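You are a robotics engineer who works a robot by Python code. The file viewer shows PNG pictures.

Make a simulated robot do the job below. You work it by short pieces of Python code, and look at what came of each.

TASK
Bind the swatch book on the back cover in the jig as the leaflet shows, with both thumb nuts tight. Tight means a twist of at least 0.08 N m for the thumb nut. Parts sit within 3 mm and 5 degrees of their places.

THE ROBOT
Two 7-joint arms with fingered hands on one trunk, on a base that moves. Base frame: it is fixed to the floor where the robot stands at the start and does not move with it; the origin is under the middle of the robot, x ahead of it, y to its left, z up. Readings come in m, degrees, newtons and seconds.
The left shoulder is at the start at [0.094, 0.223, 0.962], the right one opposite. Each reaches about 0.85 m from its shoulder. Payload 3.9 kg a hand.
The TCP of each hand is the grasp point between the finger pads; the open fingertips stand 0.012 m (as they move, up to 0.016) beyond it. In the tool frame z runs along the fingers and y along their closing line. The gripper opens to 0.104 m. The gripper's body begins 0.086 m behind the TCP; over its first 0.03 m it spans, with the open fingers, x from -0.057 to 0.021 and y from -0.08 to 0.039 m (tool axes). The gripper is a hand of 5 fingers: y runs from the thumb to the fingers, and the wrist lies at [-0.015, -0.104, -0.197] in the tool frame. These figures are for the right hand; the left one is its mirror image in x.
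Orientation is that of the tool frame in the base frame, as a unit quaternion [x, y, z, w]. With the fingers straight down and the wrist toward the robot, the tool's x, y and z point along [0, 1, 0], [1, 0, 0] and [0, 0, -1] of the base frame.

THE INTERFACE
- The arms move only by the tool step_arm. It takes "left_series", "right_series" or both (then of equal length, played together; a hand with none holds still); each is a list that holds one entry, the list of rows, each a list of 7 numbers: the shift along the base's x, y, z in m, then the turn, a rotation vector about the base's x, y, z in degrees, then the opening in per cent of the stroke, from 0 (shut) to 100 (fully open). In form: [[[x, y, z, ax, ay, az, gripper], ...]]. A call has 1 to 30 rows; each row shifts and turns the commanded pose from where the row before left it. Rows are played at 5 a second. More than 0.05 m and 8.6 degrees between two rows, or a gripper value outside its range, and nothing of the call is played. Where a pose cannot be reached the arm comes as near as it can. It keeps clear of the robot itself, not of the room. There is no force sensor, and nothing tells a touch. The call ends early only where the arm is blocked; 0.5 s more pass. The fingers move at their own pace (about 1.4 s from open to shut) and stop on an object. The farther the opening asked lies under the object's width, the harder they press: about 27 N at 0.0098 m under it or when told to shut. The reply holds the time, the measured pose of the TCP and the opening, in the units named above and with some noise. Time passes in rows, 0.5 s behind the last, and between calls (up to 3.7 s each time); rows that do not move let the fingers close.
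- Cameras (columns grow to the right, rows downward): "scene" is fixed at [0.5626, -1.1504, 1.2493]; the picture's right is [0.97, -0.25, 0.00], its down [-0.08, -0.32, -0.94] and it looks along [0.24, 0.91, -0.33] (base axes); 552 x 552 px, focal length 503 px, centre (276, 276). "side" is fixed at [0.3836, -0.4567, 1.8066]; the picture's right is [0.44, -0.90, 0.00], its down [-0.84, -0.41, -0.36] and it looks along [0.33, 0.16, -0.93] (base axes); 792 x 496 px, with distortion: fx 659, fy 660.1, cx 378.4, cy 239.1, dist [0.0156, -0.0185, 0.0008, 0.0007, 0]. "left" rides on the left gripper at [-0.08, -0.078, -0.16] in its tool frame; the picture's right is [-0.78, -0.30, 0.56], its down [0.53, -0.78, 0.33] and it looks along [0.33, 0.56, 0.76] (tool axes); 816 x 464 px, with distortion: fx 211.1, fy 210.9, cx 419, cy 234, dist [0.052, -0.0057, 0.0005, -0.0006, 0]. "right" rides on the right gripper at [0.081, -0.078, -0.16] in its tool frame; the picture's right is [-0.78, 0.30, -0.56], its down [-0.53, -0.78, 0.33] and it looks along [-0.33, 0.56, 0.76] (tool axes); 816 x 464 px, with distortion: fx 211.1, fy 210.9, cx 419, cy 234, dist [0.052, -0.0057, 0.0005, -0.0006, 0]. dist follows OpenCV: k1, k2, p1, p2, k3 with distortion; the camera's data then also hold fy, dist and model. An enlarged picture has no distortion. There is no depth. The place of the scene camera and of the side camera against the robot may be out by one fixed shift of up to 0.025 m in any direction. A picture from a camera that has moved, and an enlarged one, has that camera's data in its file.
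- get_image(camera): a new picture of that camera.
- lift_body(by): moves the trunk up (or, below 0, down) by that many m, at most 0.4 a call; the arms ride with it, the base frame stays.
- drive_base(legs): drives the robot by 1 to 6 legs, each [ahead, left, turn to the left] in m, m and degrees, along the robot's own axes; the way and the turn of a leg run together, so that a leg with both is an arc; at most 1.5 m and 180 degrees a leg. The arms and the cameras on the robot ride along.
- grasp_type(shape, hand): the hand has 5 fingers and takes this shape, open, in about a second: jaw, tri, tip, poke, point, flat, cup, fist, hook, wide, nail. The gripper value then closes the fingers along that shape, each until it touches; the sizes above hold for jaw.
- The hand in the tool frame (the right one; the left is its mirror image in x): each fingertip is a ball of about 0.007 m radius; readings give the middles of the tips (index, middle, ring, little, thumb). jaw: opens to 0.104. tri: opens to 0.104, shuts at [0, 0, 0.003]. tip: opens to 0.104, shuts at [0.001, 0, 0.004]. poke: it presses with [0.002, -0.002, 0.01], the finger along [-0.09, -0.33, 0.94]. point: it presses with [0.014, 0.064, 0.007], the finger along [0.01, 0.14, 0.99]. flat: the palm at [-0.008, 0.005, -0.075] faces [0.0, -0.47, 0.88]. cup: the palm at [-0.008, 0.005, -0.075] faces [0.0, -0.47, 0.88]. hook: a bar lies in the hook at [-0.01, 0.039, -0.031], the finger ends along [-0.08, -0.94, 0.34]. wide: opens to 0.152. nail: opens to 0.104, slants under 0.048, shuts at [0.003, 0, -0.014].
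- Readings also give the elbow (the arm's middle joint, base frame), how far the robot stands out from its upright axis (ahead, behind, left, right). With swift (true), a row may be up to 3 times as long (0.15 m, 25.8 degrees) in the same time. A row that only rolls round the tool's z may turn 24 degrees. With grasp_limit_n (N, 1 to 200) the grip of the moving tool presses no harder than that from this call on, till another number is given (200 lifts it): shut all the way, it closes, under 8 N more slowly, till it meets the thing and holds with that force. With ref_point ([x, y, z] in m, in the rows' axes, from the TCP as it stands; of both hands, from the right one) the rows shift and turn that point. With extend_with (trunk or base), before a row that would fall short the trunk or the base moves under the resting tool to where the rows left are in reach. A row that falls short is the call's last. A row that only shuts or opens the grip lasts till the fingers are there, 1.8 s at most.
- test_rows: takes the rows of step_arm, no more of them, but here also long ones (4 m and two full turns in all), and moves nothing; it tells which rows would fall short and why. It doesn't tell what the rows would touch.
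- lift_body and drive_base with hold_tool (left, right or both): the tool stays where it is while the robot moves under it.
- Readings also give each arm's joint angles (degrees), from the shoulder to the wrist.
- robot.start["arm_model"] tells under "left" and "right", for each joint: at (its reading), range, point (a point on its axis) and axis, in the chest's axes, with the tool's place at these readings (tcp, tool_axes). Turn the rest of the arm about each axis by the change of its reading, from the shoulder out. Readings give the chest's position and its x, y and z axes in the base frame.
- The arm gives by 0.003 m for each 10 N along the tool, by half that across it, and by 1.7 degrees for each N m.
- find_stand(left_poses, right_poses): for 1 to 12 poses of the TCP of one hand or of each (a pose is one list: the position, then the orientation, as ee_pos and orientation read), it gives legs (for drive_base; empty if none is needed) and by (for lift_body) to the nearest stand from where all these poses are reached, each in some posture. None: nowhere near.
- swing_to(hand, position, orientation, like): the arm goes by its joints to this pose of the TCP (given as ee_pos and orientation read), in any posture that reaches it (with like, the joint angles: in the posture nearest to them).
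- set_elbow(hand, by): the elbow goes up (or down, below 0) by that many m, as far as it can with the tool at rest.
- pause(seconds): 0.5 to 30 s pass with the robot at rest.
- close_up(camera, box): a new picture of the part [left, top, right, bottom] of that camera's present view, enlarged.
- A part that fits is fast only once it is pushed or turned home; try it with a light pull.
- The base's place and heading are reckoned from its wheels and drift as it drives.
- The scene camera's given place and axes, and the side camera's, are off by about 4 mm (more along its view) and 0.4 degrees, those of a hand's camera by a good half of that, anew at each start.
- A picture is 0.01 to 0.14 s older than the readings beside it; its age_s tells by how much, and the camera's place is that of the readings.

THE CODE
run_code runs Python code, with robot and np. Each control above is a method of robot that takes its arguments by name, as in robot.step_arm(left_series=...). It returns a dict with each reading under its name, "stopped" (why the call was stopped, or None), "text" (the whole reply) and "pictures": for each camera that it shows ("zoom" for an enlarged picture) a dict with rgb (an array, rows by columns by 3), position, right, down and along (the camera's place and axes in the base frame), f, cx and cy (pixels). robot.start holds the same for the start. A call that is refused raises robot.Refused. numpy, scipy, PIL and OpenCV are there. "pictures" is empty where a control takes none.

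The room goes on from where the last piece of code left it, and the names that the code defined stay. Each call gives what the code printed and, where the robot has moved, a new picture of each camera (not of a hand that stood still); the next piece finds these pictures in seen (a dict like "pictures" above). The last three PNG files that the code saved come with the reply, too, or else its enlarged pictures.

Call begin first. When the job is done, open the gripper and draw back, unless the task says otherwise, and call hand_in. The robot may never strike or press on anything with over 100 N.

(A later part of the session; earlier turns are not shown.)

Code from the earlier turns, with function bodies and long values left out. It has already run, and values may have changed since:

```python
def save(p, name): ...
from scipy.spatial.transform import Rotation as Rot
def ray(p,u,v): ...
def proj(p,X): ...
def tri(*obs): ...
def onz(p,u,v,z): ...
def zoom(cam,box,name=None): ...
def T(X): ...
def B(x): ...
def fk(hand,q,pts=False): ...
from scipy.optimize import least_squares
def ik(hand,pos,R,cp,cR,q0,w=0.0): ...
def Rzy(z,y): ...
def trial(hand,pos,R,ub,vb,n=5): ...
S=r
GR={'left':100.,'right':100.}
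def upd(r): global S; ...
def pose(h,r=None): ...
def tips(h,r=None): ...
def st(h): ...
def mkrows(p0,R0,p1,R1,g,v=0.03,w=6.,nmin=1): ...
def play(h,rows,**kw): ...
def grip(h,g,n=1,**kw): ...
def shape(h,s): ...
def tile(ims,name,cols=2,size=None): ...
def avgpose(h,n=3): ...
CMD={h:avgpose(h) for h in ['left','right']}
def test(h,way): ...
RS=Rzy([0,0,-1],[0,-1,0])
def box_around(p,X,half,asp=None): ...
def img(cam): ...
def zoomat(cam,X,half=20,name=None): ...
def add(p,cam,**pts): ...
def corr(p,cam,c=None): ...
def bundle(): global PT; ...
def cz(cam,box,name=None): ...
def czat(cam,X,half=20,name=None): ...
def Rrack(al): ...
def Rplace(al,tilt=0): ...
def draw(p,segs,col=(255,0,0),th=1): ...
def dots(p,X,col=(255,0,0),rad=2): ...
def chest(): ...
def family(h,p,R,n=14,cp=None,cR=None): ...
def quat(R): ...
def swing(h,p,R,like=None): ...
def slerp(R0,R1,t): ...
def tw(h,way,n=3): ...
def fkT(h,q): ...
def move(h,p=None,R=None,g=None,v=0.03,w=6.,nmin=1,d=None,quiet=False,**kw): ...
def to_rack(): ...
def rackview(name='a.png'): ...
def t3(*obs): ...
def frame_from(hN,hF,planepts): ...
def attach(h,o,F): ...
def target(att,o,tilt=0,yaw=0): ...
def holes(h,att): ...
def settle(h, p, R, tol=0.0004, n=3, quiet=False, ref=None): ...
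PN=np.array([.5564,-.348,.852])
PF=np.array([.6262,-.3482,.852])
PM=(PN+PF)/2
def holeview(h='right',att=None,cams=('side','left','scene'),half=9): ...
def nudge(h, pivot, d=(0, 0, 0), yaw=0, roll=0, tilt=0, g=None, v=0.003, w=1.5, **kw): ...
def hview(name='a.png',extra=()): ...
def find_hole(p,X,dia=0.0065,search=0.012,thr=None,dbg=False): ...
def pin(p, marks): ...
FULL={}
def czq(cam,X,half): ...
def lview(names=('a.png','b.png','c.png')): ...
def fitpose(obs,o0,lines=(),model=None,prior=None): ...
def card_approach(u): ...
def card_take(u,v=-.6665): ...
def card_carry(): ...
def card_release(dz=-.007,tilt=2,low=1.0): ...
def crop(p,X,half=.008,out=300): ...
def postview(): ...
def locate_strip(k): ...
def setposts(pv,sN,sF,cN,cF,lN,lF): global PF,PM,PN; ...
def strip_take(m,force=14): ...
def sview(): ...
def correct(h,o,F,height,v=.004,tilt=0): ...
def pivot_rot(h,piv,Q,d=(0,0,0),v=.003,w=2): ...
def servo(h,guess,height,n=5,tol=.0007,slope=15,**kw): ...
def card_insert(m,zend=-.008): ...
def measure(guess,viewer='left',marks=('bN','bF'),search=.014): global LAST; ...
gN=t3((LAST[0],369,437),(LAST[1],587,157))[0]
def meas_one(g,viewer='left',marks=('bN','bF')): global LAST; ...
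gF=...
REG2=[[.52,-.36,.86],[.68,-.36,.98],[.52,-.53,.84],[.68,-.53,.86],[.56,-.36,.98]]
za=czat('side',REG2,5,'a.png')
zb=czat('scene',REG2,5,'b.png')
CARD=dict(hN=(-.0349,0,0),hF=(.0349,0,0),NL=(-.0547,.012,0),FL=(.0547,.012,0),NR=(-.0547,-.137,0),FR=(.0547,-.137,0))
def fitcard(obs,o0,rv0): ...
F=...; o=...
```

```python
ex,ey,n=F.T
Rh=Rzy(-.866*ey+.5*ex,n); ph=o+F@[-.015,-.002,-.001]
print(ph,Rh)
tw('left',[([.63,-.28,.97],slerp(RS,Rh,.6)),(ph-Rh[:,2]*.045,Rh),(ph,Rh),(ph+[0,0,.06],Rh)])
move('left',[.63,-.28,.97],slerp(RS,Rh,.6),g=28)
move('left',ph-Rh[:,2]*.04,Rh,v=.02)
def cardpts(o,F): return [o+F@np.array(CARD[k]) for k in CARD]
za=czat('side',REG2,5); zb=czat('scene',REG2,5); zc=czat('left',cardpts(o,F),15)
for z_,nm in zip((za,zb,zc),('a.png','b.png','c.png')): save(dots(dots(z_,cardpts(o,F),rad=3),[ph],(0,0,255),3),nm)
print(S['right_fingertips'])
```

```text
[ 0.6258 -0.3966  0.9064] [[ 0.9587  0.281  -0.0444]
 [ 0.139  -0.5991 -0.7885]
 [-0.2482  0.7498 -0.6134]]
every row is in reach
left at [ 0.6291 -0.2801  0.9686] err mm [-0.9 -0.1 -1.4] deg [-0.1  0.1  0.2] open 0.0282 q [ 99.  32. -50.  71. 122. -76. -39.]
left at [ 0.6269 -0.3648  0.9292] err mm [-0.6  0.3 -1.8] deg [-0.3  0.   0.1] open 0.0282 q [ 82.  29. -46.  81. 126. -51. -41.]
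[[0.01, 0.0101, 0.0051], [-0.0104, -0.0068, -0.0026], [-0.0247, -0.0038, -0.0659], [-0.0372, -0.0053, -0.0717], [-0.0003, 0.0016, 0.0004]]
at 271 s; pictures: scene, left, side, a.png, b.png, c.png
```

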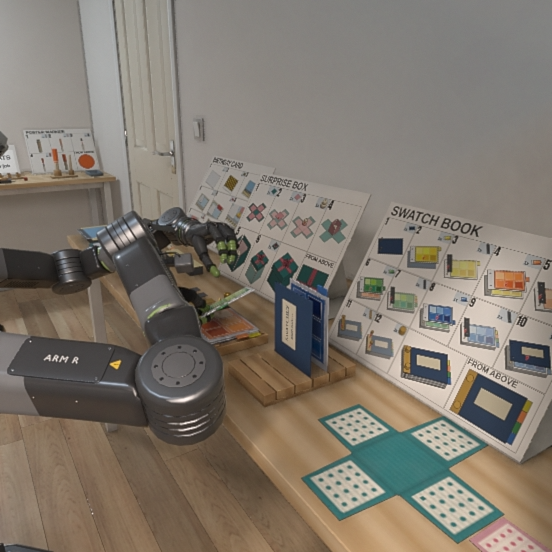

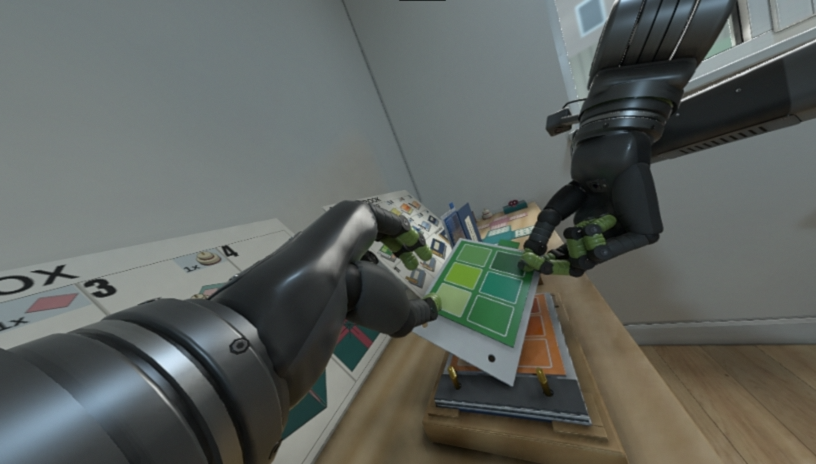

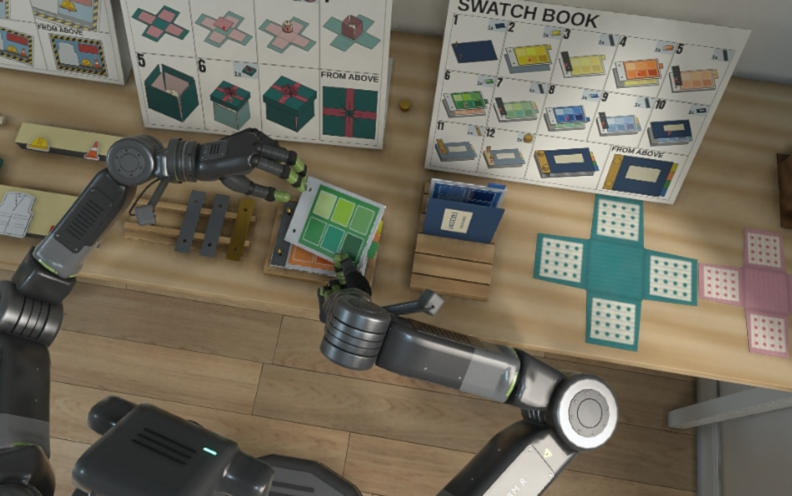

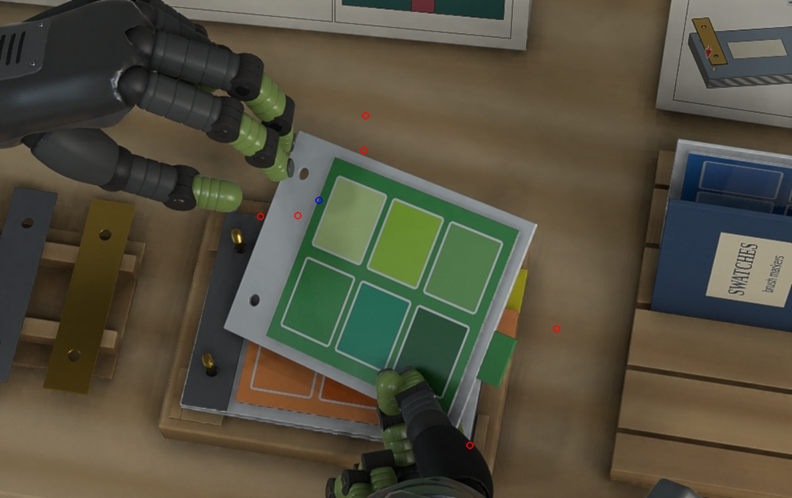

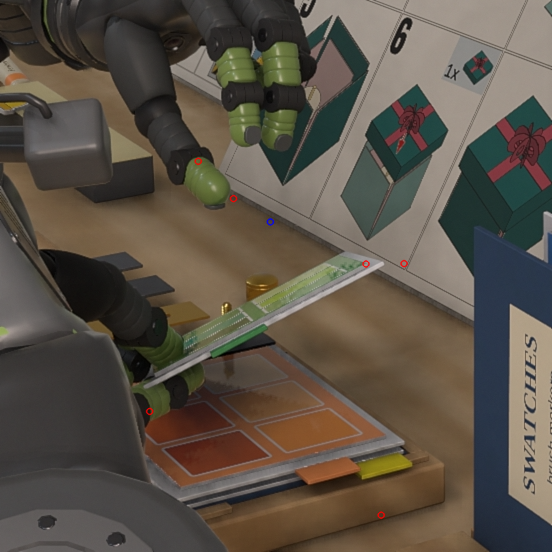

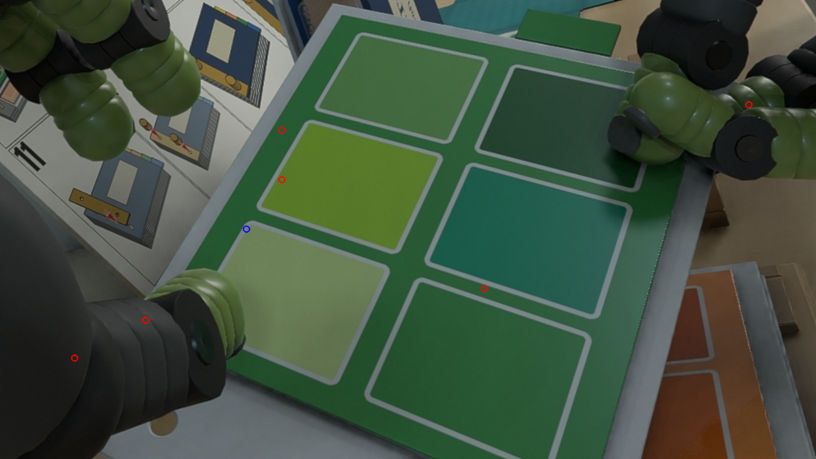

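```python
zl_=corr(seen['left'],'left')
o,F=fitcard([(za,'NL',(224,327)),(za,'FL',(299,131)),(za,'FR',(537,225)),(za,'hN',(255,300)),(za,'hF',(304,173)),
 (zb,'FR',(383,264)),(zb,'NR',(143,387)),(zl_,'NL',(514,386),.7),(zl_,'hN',(492,358),.7),(zc,'FR',(333,3),.7),(zc,'hF',(164,421),.7)],[.6,-.37,.88],[0,-.4,0])
print('tips in card frame',(tips('right')-o)@F)
A=attach('right',o,F)
Ft=Rot.from_euler('y',5,degrees=True).as_matrix()
ot=np.array([.553,-.372,.841])
Rt=Ft@A[1].T; pt=ot-Rt@A[0]; print(pt,Rt,'wrist',pt+Rt@[-.015,-.104,-.197])
for k in CARD: print(k,ot+Ft@np.array(CARD[k]))
for nm,x in [('idx tip',(.01,.01,.005)),('idx DIP',(.008,.022,-.007)),('idx PIP',(.006,.033,-.03)),('ring PIP',(-.027,.03,-.03)),('little PIP',(-.045,.03,-.035))]: print(nm,pt+Rt@np.array(x))
tw('right',[(pt+[0,0,.03],Rt),(pt,Rt)])
```

```text
res [-0.4  0.7  0.4 -0.6  0.7 -0.2 -0.2  0.3 -0.1  0.1  0.2 -1.1 -0.2  0.1 -0.4  0.4 -0.   0.1  0.7  1.   0.1 -0.2]
hN [ 0.5914 -0.3646  0.8462]
hF [ 0.6538 -0.3805  0.8733]
NL [ 0.5781 -0.3495  0.8348]
FL [ 0.6757 -0.3744  0.8773]
NR [ 0.5247 -0.4809  0.8804]
FR [ 0.6224 -0.5059  0.9229]
[[ 0.8929  0.3581 -0.273 ]
 [-0.2278  0.8822  0.4121]
 [ 0.3884 -0.3058  0.8693]]
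tips in card frame [[-0.0368 -0.1113 -0.0063]
 [-0.0428 -0.1044  0.0197]
 [-0.0881 -0.142   0.0472]
 [-0.0977 -0.1381  0.0565]
 [-0.0403 -0.1085  0.0071]]
[ 0.5145 -0.481   0.8528] [[ 0.534  -0.6645  0.5227]
 [-0.6634  0.0539  0.7463]
 [-0.5241 -0.7453 -0.4121]] wrist [ 0.4726 -0.6237  1.0194]
hN [ 0.5182 -0.372   0.844 ]
hF [ 0.5878 -0.372   0.838 ]
NL [ 0.4985 -0.36    0.8458]
FL [ 0.6075 -0.36    0.8362]
NR [ 0.4985 -0.509   0.8458]
FR [ 0.6075 -0.509   0.8362]
idx tip [ 0.5158 -0.4834  0.8381]
idx DIP [ 0.5005 -0.4904  0.8351]
idx PIP [ 0.4801 -0.5056  0.8374]
ring PIP [ 0.4644 -0.4839  0.857 ]
little PIP [ 0.4522 -0.4757  0.8685]
every row is in reach
at 271 s; pictures: scene, side
```

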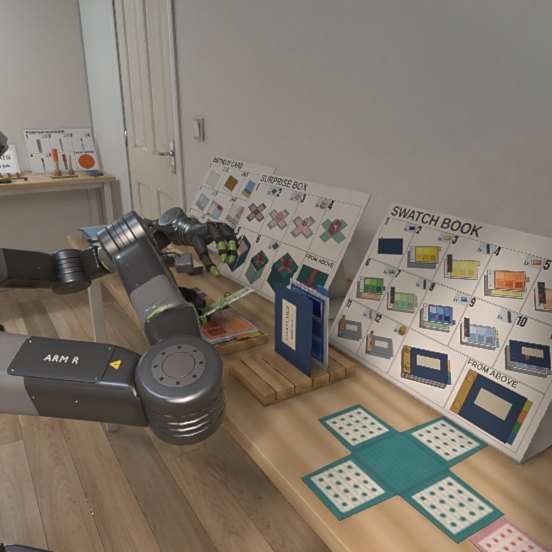

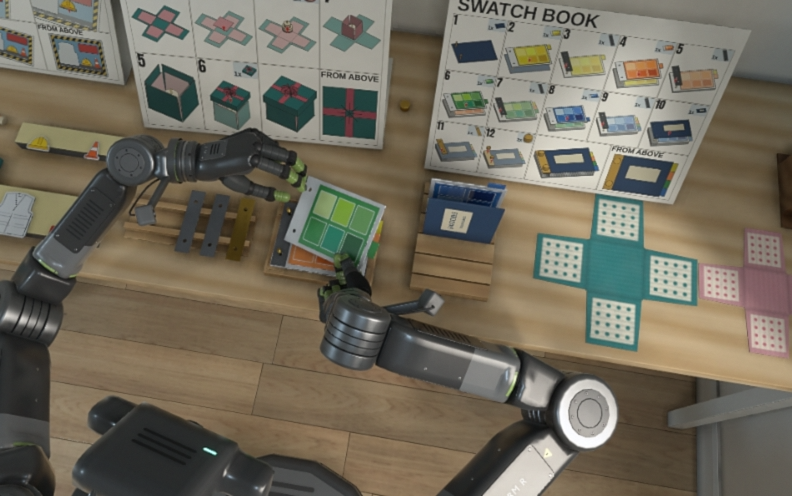

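```python
def move2(targets,v=.03,w=6.,g=None):
    rows={}
    n=max(len(mkrows(*CMD[h],np.array(p,float),R,0,v,w)) for h,(p,R) in targets.items())
    for h,(p,R) in targets.items(): rows[h+'_series']=[mkrows(*CMD[h],np.array(p,float),R,(g or {}).get(h,GR[h]),v=9,w=999,nmin=n)]
    r=upd(robot.step_arm(**rows))
    for h,(p,R) in targets.items():
        CMD[h]=(np.array(p,float),R); GR[h]=rows[h+'_series'][0][-1][6]; print(h,'err',np.round((pose(h)[0]-p)*1000,1))
    return r
p0,R0=CMD['right']
move2({'right':(p0+[0,-.014,.008],R0),'left':(CMD['left'][0]+[0,.04,.04],CMD['left'][1])},v=.02)
move2({'right':(pt+[0,-.003,.014],Rt),'left':([.63,-.26,.97],slerp(RS,Rh,.5))},v=.015,w=6)
print(S['right_fingertips'])
REG3=[[.48,-.33,.82],[.66,-.33,.86],[.48,-.54,.82],[.66,-.54,.88]]
za=czat('side',REG3,5,'a.png'); zb=czat('scene',REG3,5,'b.png'); zc=czat('left',REG3,5,'c.png')
```

```text
right err [ 0.4 -0.1 -1.4]
left err [-0.2  0.2 -1. ]
right err [ 1.6 -0.2 -0.5]
left err [ 0.2  0.1 -1.2]
[[0.0103, 0.0075, 0.0036], [-0.0102, -0.0068, -0.0024], [-0.0247, -0.0038, -0.0659], [-0.0372, -0.0053, -0.0717], [-0.0019, 0.0014, 0.0013]]
at 274 s; pictures: scene, right, left, side, a.png, b.png, c.png
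```

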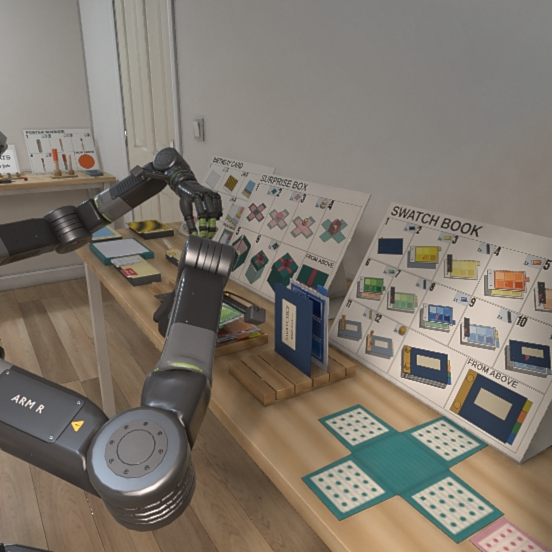

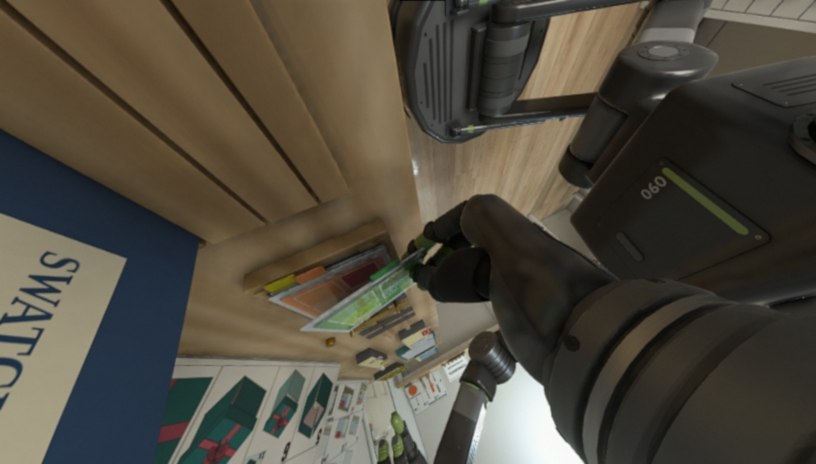

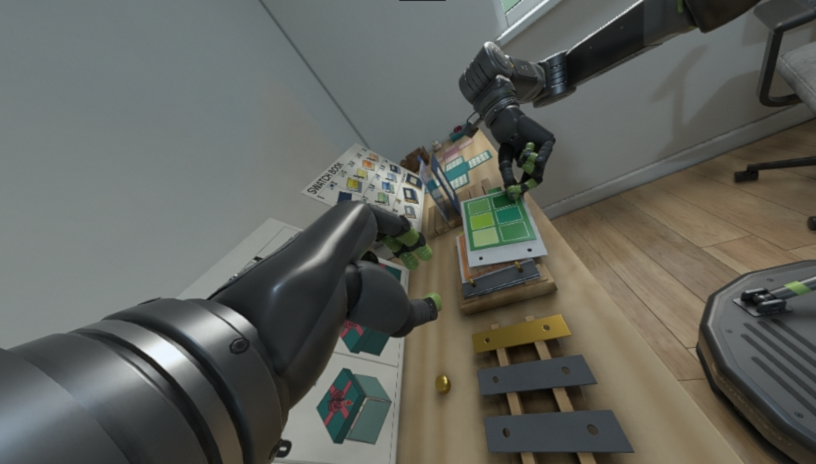

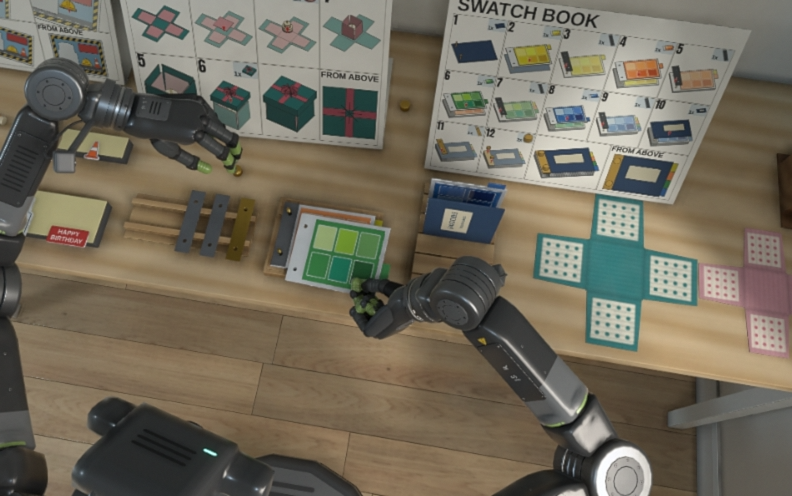

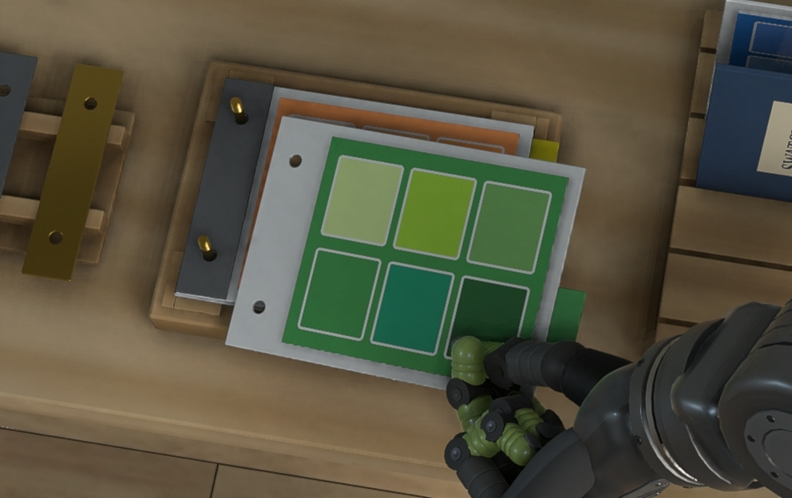

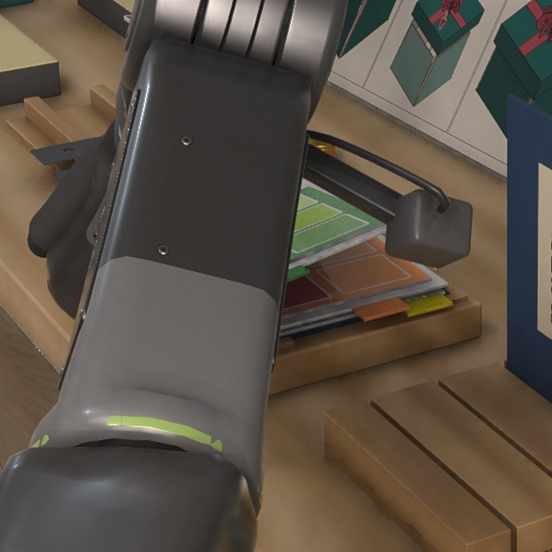

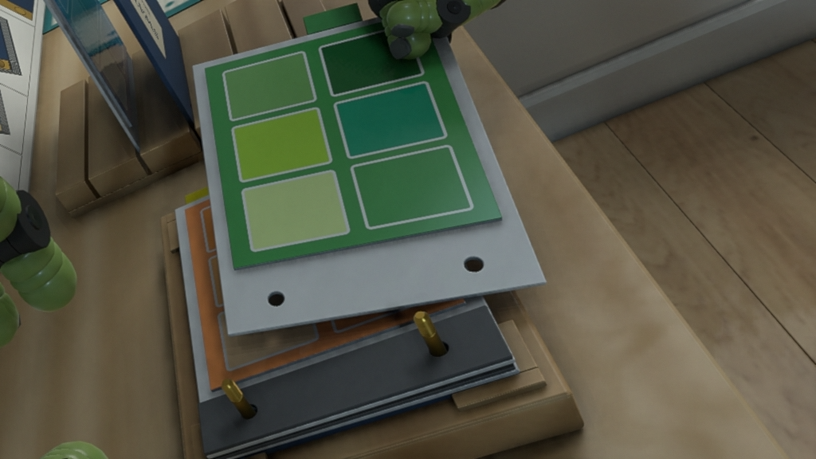

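```python
gN=t3((za,259,307),(zc,474,264))[0]; gF=t3((za,295,161),(zc,276,298))[0]
print(gN-PN,gF-PF,pose('right')[0])
FULL.clear()
o=(gN+gF)/2; ex=gF-gN
yaw=np.degrees(np.arctan2((PF-PN)[1],(PF-PN)[0])-np.arctan2(ex[1],ex[0])); roll=np.degrees(np.arctan2(ex[2],ex[0]))
sl=np.degrees(np.arctan2(pose('right')[0][2]-o[2],o[1]-pose('right')[0][1])); print(yaw,roll,sl)
up=max(0,PM[2]+.012-o[2])
nudge('right',o,d=[0,0,up],yaw=yaw,roll=roll,tilt=8-sl,v=.01,w=4); o=o+[0,0,up]
nudge('right',o,d=PM+[0,0,.011]-o,v=.012)
def card_insert(m,zend=-.008,slope=15):
    g=servo('right',m,.0045,n=6,tol=.0007,slope=slope)
    print('servo',g,S['right_fingertips'])
    if g:
        move('right',d=[0,0,zend-((g[0]+g[1])/2-PM)[2]],v=.003)
        hview()
    else:
        save(LAST[0],'a.png');save(LAST[1],'b.png')
    czat('right',[PN,PF,PM+[0,-.15,0]],15,'c.png')
    return g
g=card_insert((PN+[0,0,.011],PF+[0,0,.011]),slope=8)
```

```text
[-0.024  -0.0285 -0.0148] [-0.0257 -0.0326 -0.001 ] [ 0.5161 -0.4842  0.8663]
3.4255337014552905 11.80943365265417 12.45043220434318
right at [ 0.5272 -0.4884  0.8868] err mm [ 1.3  0.3 -1.2] deg [0.6 0.2 0.2] open 0.0 q [ 89.  51. -49. 102. -59.  91.  24.]
right at [ 0.5528 -0.4641  0.8895] err mm [ 2.  -5.9  2.5] deg [0.5 0.3 0.2] open 0.0 q [ 91.  44. -51.  97. -62.  91.  25.]
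hole not found None [752.9292 135.3141]
servo None [[0.0126, 0.0047, 0.0044], [-0.0093, -0.0063, -0.0031], [-0.0247, -0.0038, -0.0659], [-0.0372, -0.0053, -0.0717], [-0.0009, 0.0072, -0.0028]]
at 277 s; pictures: scene, right, side, a.png, b.png, c.png
```

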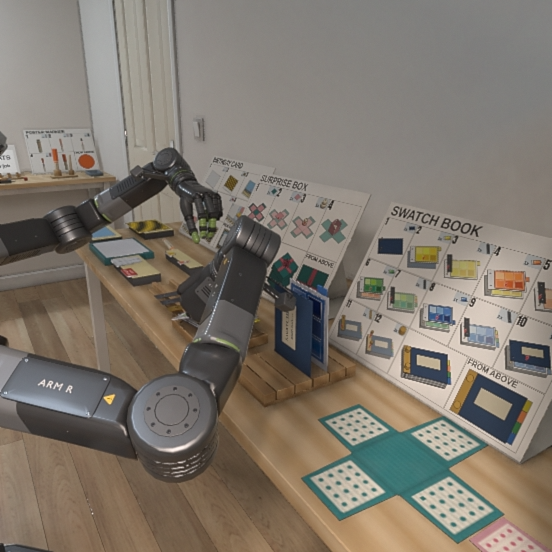

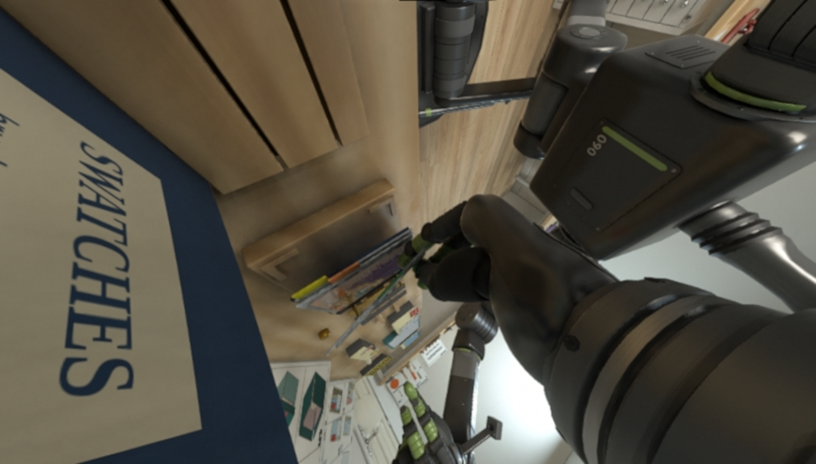

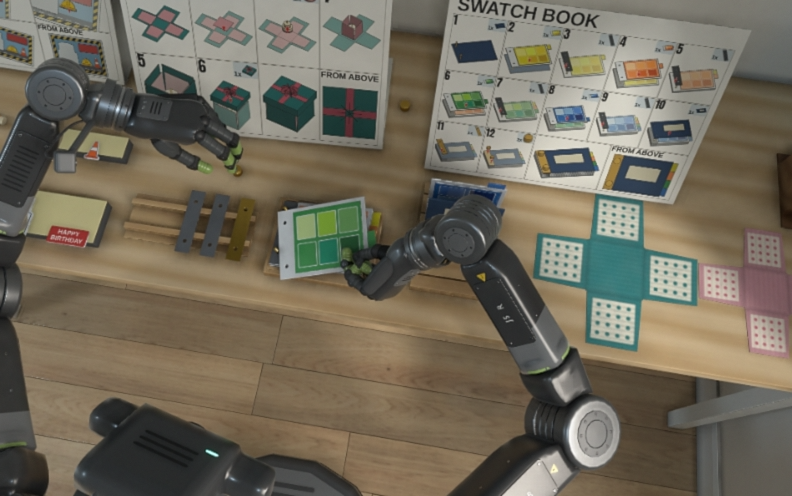

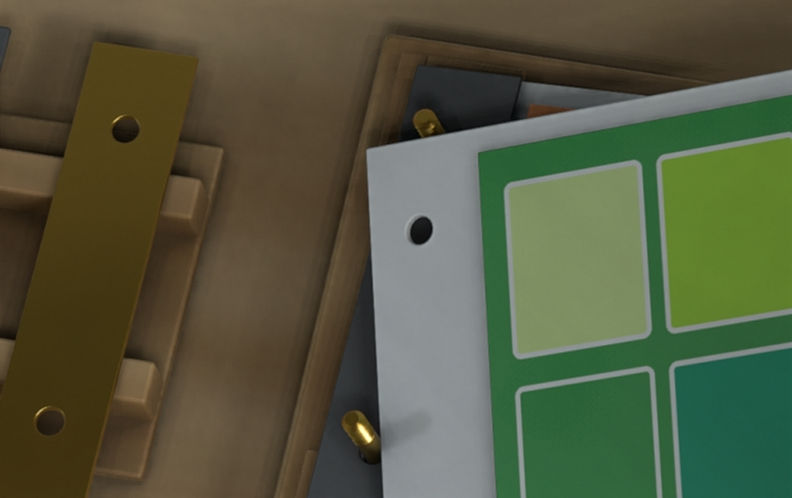

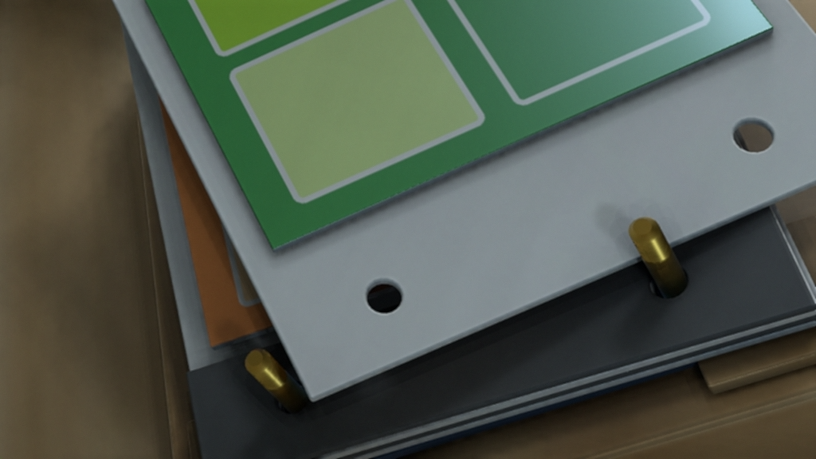

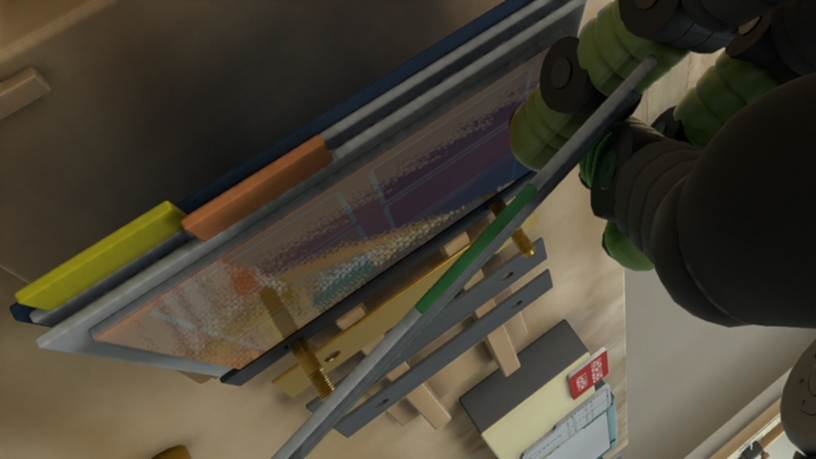

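```python
move('right',d=[-.004,-.008,0],v=.002)
z1=czat('right',[PN,PF,PM+[0,-.15,0]],15)
move('right',d=[-.004,-.010,0],v=.002)
z2=czat('right',[PN,PF,PM+[0,-.15,0]],15)
tile([z1,z2],'a.png',cols=1)
print(S['right_fingertips'])
za=czat('side',REG3,5,'b.png'); zc=czat('left',REG3,5,'c.png')
```

```text
right at [ 0.5489 -0.4672  0.8863] err mm [ 2.1 -1.  -0.7] deg [0.8 0.2 0.2] open 0.0 q [ 91.  46. -50.  98. -62.  90.  24.]
right at [ 0.5433 -0.476   0.8856] err mm [ 0.5  0.1 -1.4] deg [0.8 0.2 0.2] open 0.0 q [ 90.  47. -50.  98. -61.  91.  24.]
[[0.0126, 0.0047, 0.0044], [-0.0096, -0.0049, -0.0024], [-0.0247, -0.0038, -0.0659], [-0.0372, -0.0053, -0.0717], [-0.0007, 0.0085, -0.0021]]
at 280 s; pictures: scene, right, side, a.png, b.png, c.png
```

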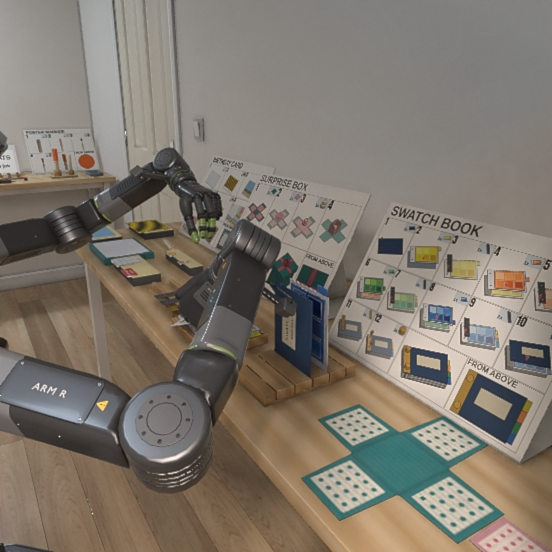

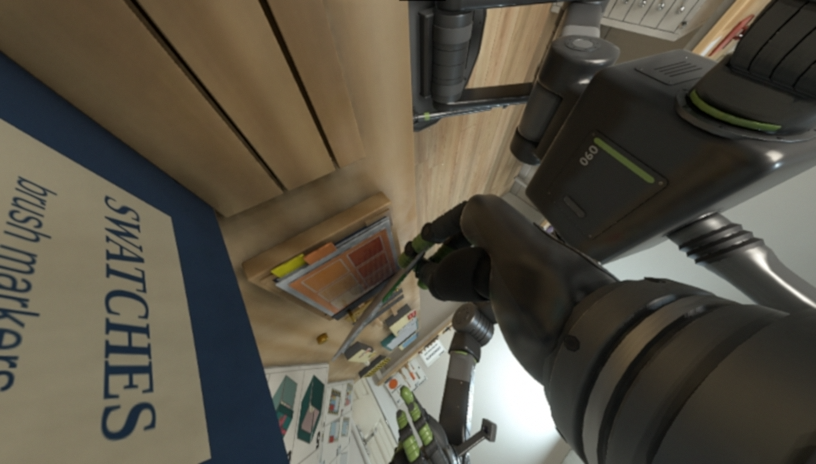

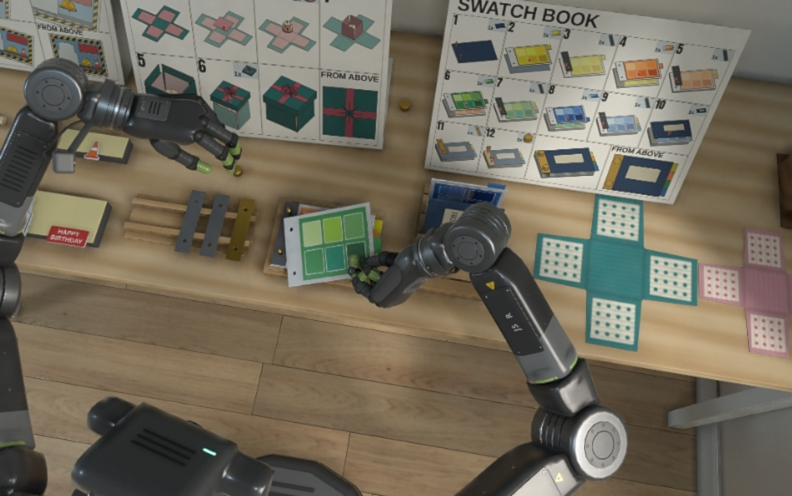

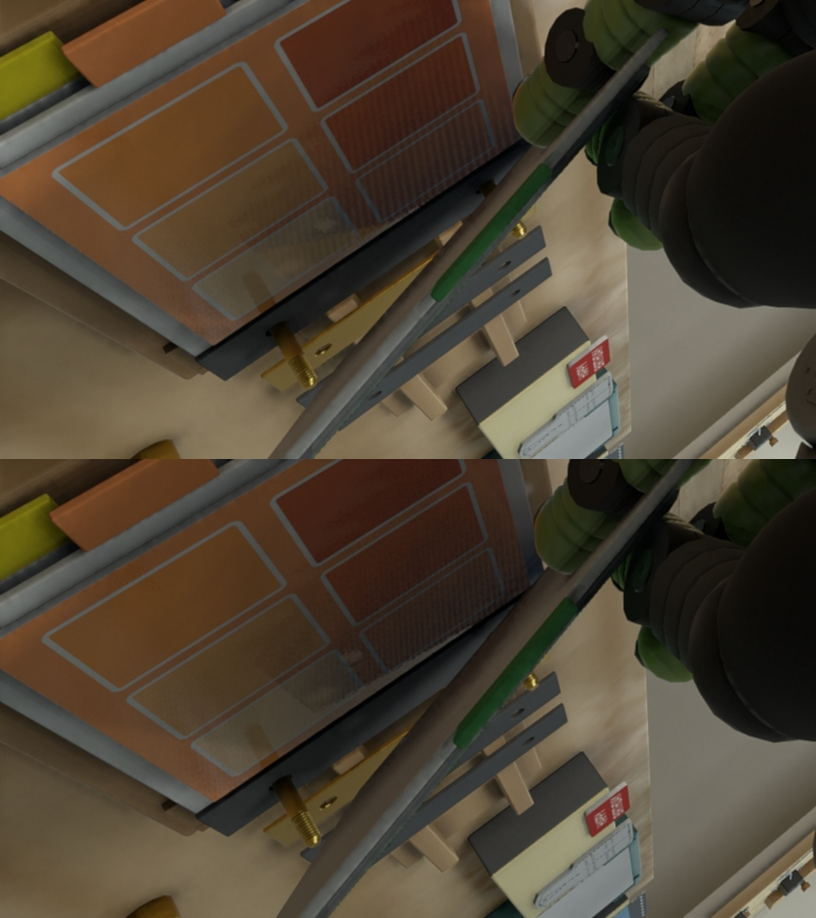

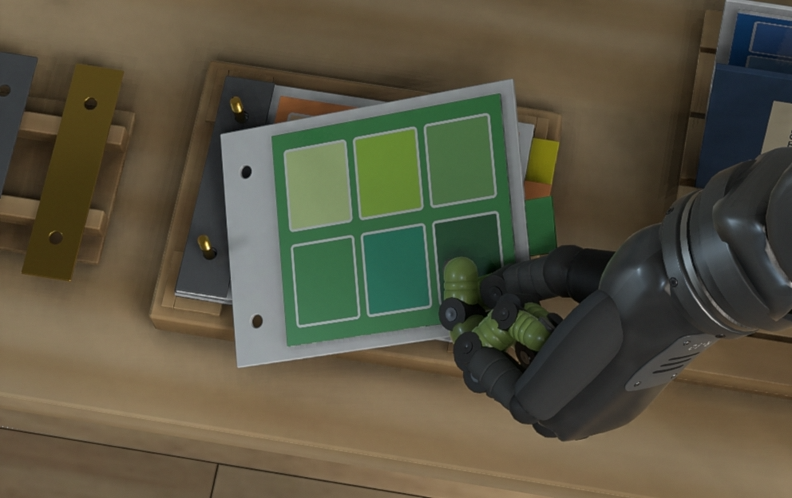

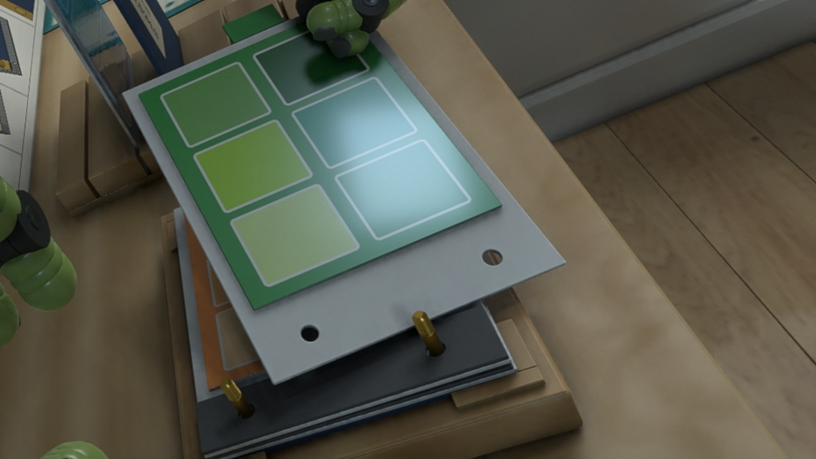

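```python
o,F=fitcard([(za,'NL',(238,367)),(za,'FL',(221,134)),(za,'FR',(513,80)),(za,'hN',(258,321)),(za,'hF',(246,172)),
 (zc,'NL',(566,262)),(zc,'hN',(491,257)),(zc,'FR',(123,93)),(zc,'hF',(310,333)),(zc,'FL',(274,383))],[.56,-.37,.85],[-.3,-.1,0.2])
print('tips in card frame',(tips('right')-o)@F); st('right')
p,R=pose('right'); print('cam',p+R@[.081,-.078,-.16])
A=attach('right',o,F)
for tl,rl,yw in [(6,0,8),(8,-3,5),(6,0,0)]:
    Ft=Rot.from_euler('xyz',[-tl,rl,yw],degrees=True).as_matrix(); ot=np.array([.556,-.374,.838])
    Rt=Ft@A[1].T; pt=ot-Rt@A[0]; print(tl,rl,yw,'tcp',pt,'wrist',pt+Rt@[-.015,-.104,-.197],'cam',pt+Rt@[.081,-.078,-.16],'NR',ot+Ft@np.array(CARD['NR']),'idx',pt+Rt@[.0126,.0047,.0044])
```

```text
res [ 0.1  0.2  0.1 -0.4  0.4 -1.  -0.  -0.   0.4 -0.5  0.7  0.3  0.8  0.2  0.2 -0.   0.1 -0.2  0.1 -0.1]
hN [ 0.5265 -0.3775  0.8344]
hF [ 0.5927 -0.3602  0.8483]
NL [ 0.5059 -0.3715  0.8256]
FL [ 0.6096 -0.3444  0.8475]
NR [ 0.5286 -0.5062  0.8853]
FR [ 0.6323 -0.4791  0.9071]
[[ 0.948  -0.1519 -0.2797]
 [ 0.2479  0.9037  0.3492]
 [ 0.1997 -0.4004  0.8943]]
tips in card frame [[-0.0334 -0.1104 -0.0073]
 [-0.0315 -0.1132  0.0176]
 [-0.0651 -0.1621  0.0449]
 [-0.0683 -0.1637  0.0583]
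 [-0.0417 -0.1101  0.0055]]
right p [ 0.5433 -0.476   0.8856] z [ 0.3831  0.8146 -0.4355] y [-0.8079  0.0669 -0.5855] open 0.0 q [90.0, 47.2, -49.8, 98.5, -60.8, 90.9, 23.8] elb [ 0.3391 -0.8083  0.9052]
cam [ 0.5813 -0.6583  0.9456]
6 0 8 tcp [ 0.5385 -0.4884  0.8564] wrist [ 0.5596 -0.684   0.9619] cam [ 0.5685 -0.6816  0.8562] NR [ 0.5208 -0.5165  0.8523] idx [ 0.5383 -0.4881  0.8422]
8 -3 5 tcp [ 0.5314 -0.4867  0.8585] wrist [ 0.5361 -0.6799  0.9703] cam [ 0.5509 -0.6811  0.8652] NR [ 0.5124 -0.514   0.8542] idx [ 0.532  -0.4868  0.8443]
6 0 0 tcp [ 0.5228 -0.4848  0.8564] wrist [ 0.5165 -0.6815  0.9619] cam [ 0.5256 -0.6803  0.8562] NR [ 0.5013 -0.5102  0.8523] idx [ 0.5226 -0.4845  0.8422]
at 280 s; pictures: none, as the robot has not moved
```

```python
Ft=Rot.from_euler('xyz',[-12,0,3],degrees=True).as_matrix(); ot=np.array([.557,-.375,.8375])
Rt=Ft@A[1].T; pt=ot-Rt@A[0]; print(pt,'cam',pt+Rt@[.081,-.078,-.16])
move('right',d=[0,-.004,0],v=.004,quiet=True)
move('right',pt,Rt,v=.004,w=3)
move('right',d=[0,0,-.008],v=.004)
print(S['right_fingertips'])
za=czat('side',REG3,5,'a.png'); zc=czat('left',REG3,5,'b.png'); zr=czat('right',REG3,5,'c.png')
```

```text
[ 0.5295 -0.4849  0.8674] cam [ 0.5425 -0.6789  0.8876]
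right at [ 0.5311 -0.4841  0.8661] err mm [ 1.6  0.7 -1.3] deg [ 0.4 -0.1 -0. ] open 0.0 q [ 80.  53. -47. 102. -52.  81.  30.]
right at [ 0.5309 -0.4846  0.8587] err mm [ 1.5  0.3 -0.7] deg [ 0.4  0.1 -0.2] open 0.0 q [ 79.  54. -47. 102. -52.  80.  30.]
[[0.0126, 0.0047, 0.0044], [-0.0102, -0.0057, -0.0032], [-0.0247, -0.0038, -0.0659], [-0.0372, -0.0053, -0.0717], [-0.0007, 0.0085, -0.0021]]
at 283 s; pictures: scene, right, side, a.png, b.png, c.png
```

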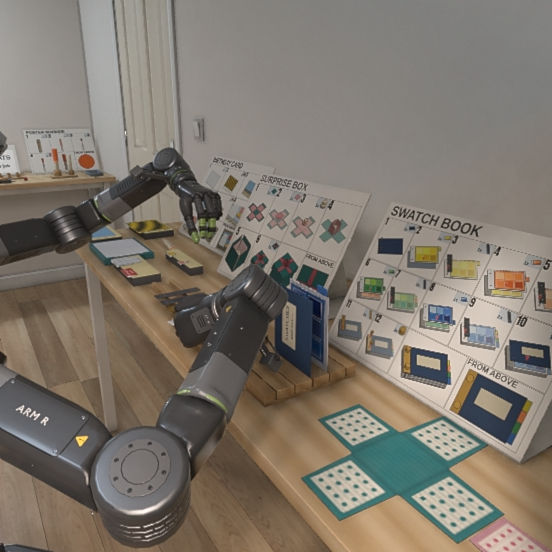

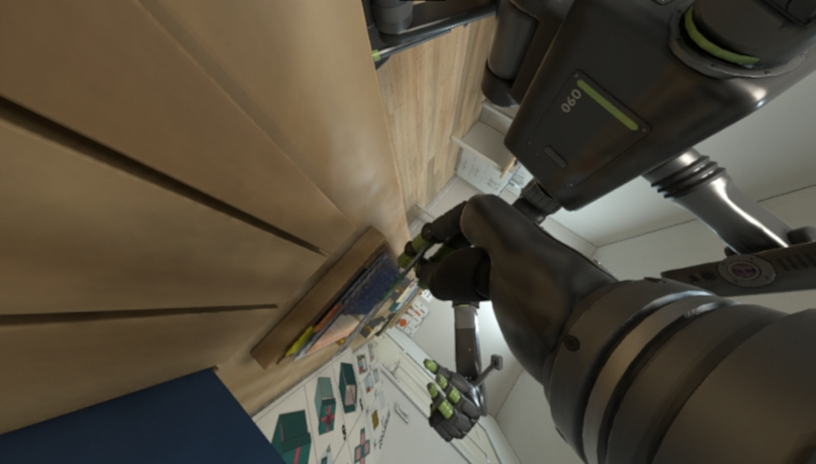

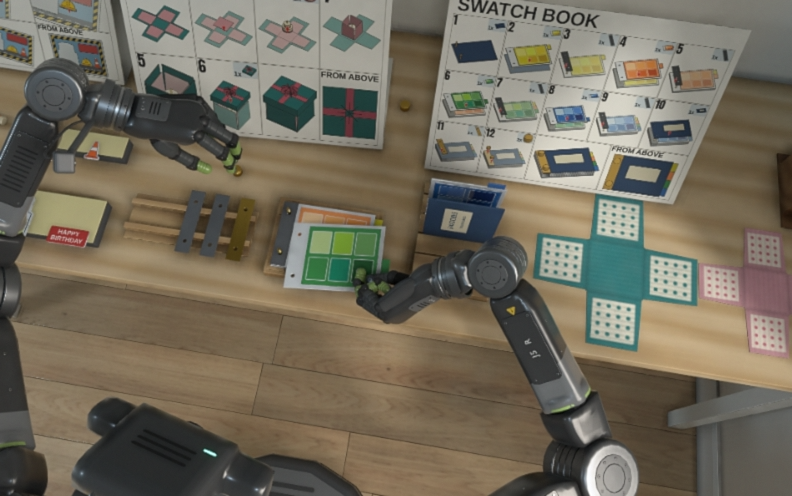

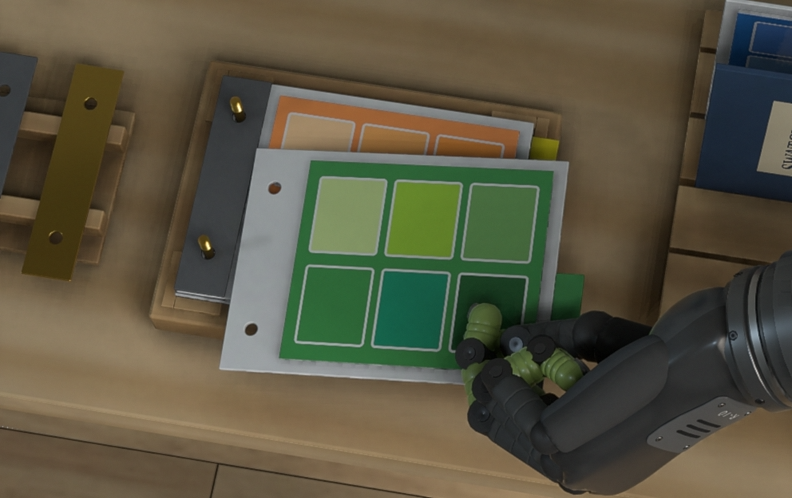

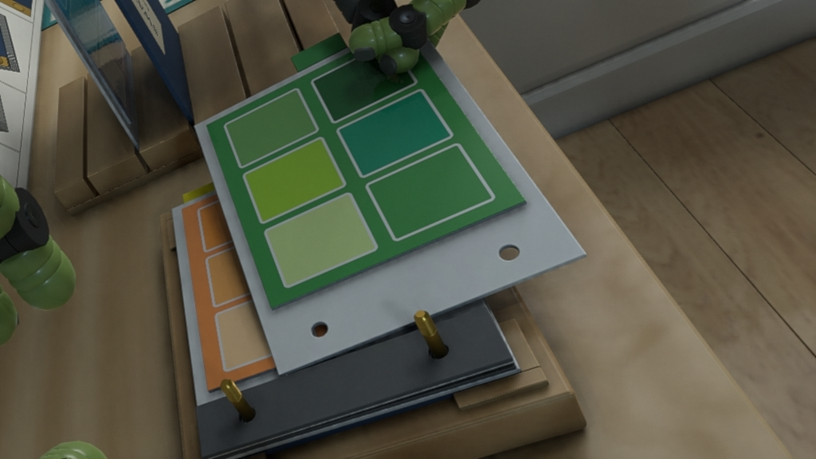

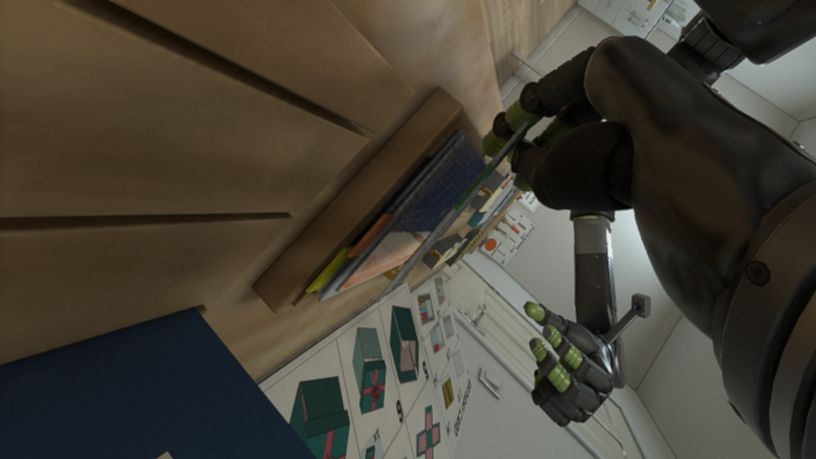

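```python
grip('right',14,2); print(S['right_fingertips'])
z1=czat('side',REG3,5); r1=czat('right',REG3,5)
move('right',d=[-.007,0,-.008],v=.003)
z2=czat('side',REG3,5); r2=czat('right',REG3,5)
tile([z1,r1,z2,r2],'a.png')
```

```text
[[0.0083, 0.014, 0.0036], [-0.0095, 0.0137, 0.004], [-0.0247, -0.007, -0.0562], [-0.0359, -0.0079, -0.0626], [0.0004, -0.0143, 0.0039]]
right at [ 0.5244 -0.485   0.8513] err mm [ 1.9 -0.1 -0.1] deg [ 0.1 -0.  -0.1] open 0.0126 q [ 78.  54. -47. 104. -53.  79.  29.]
at 286 s; pictures: scene, right, side, a.png
```

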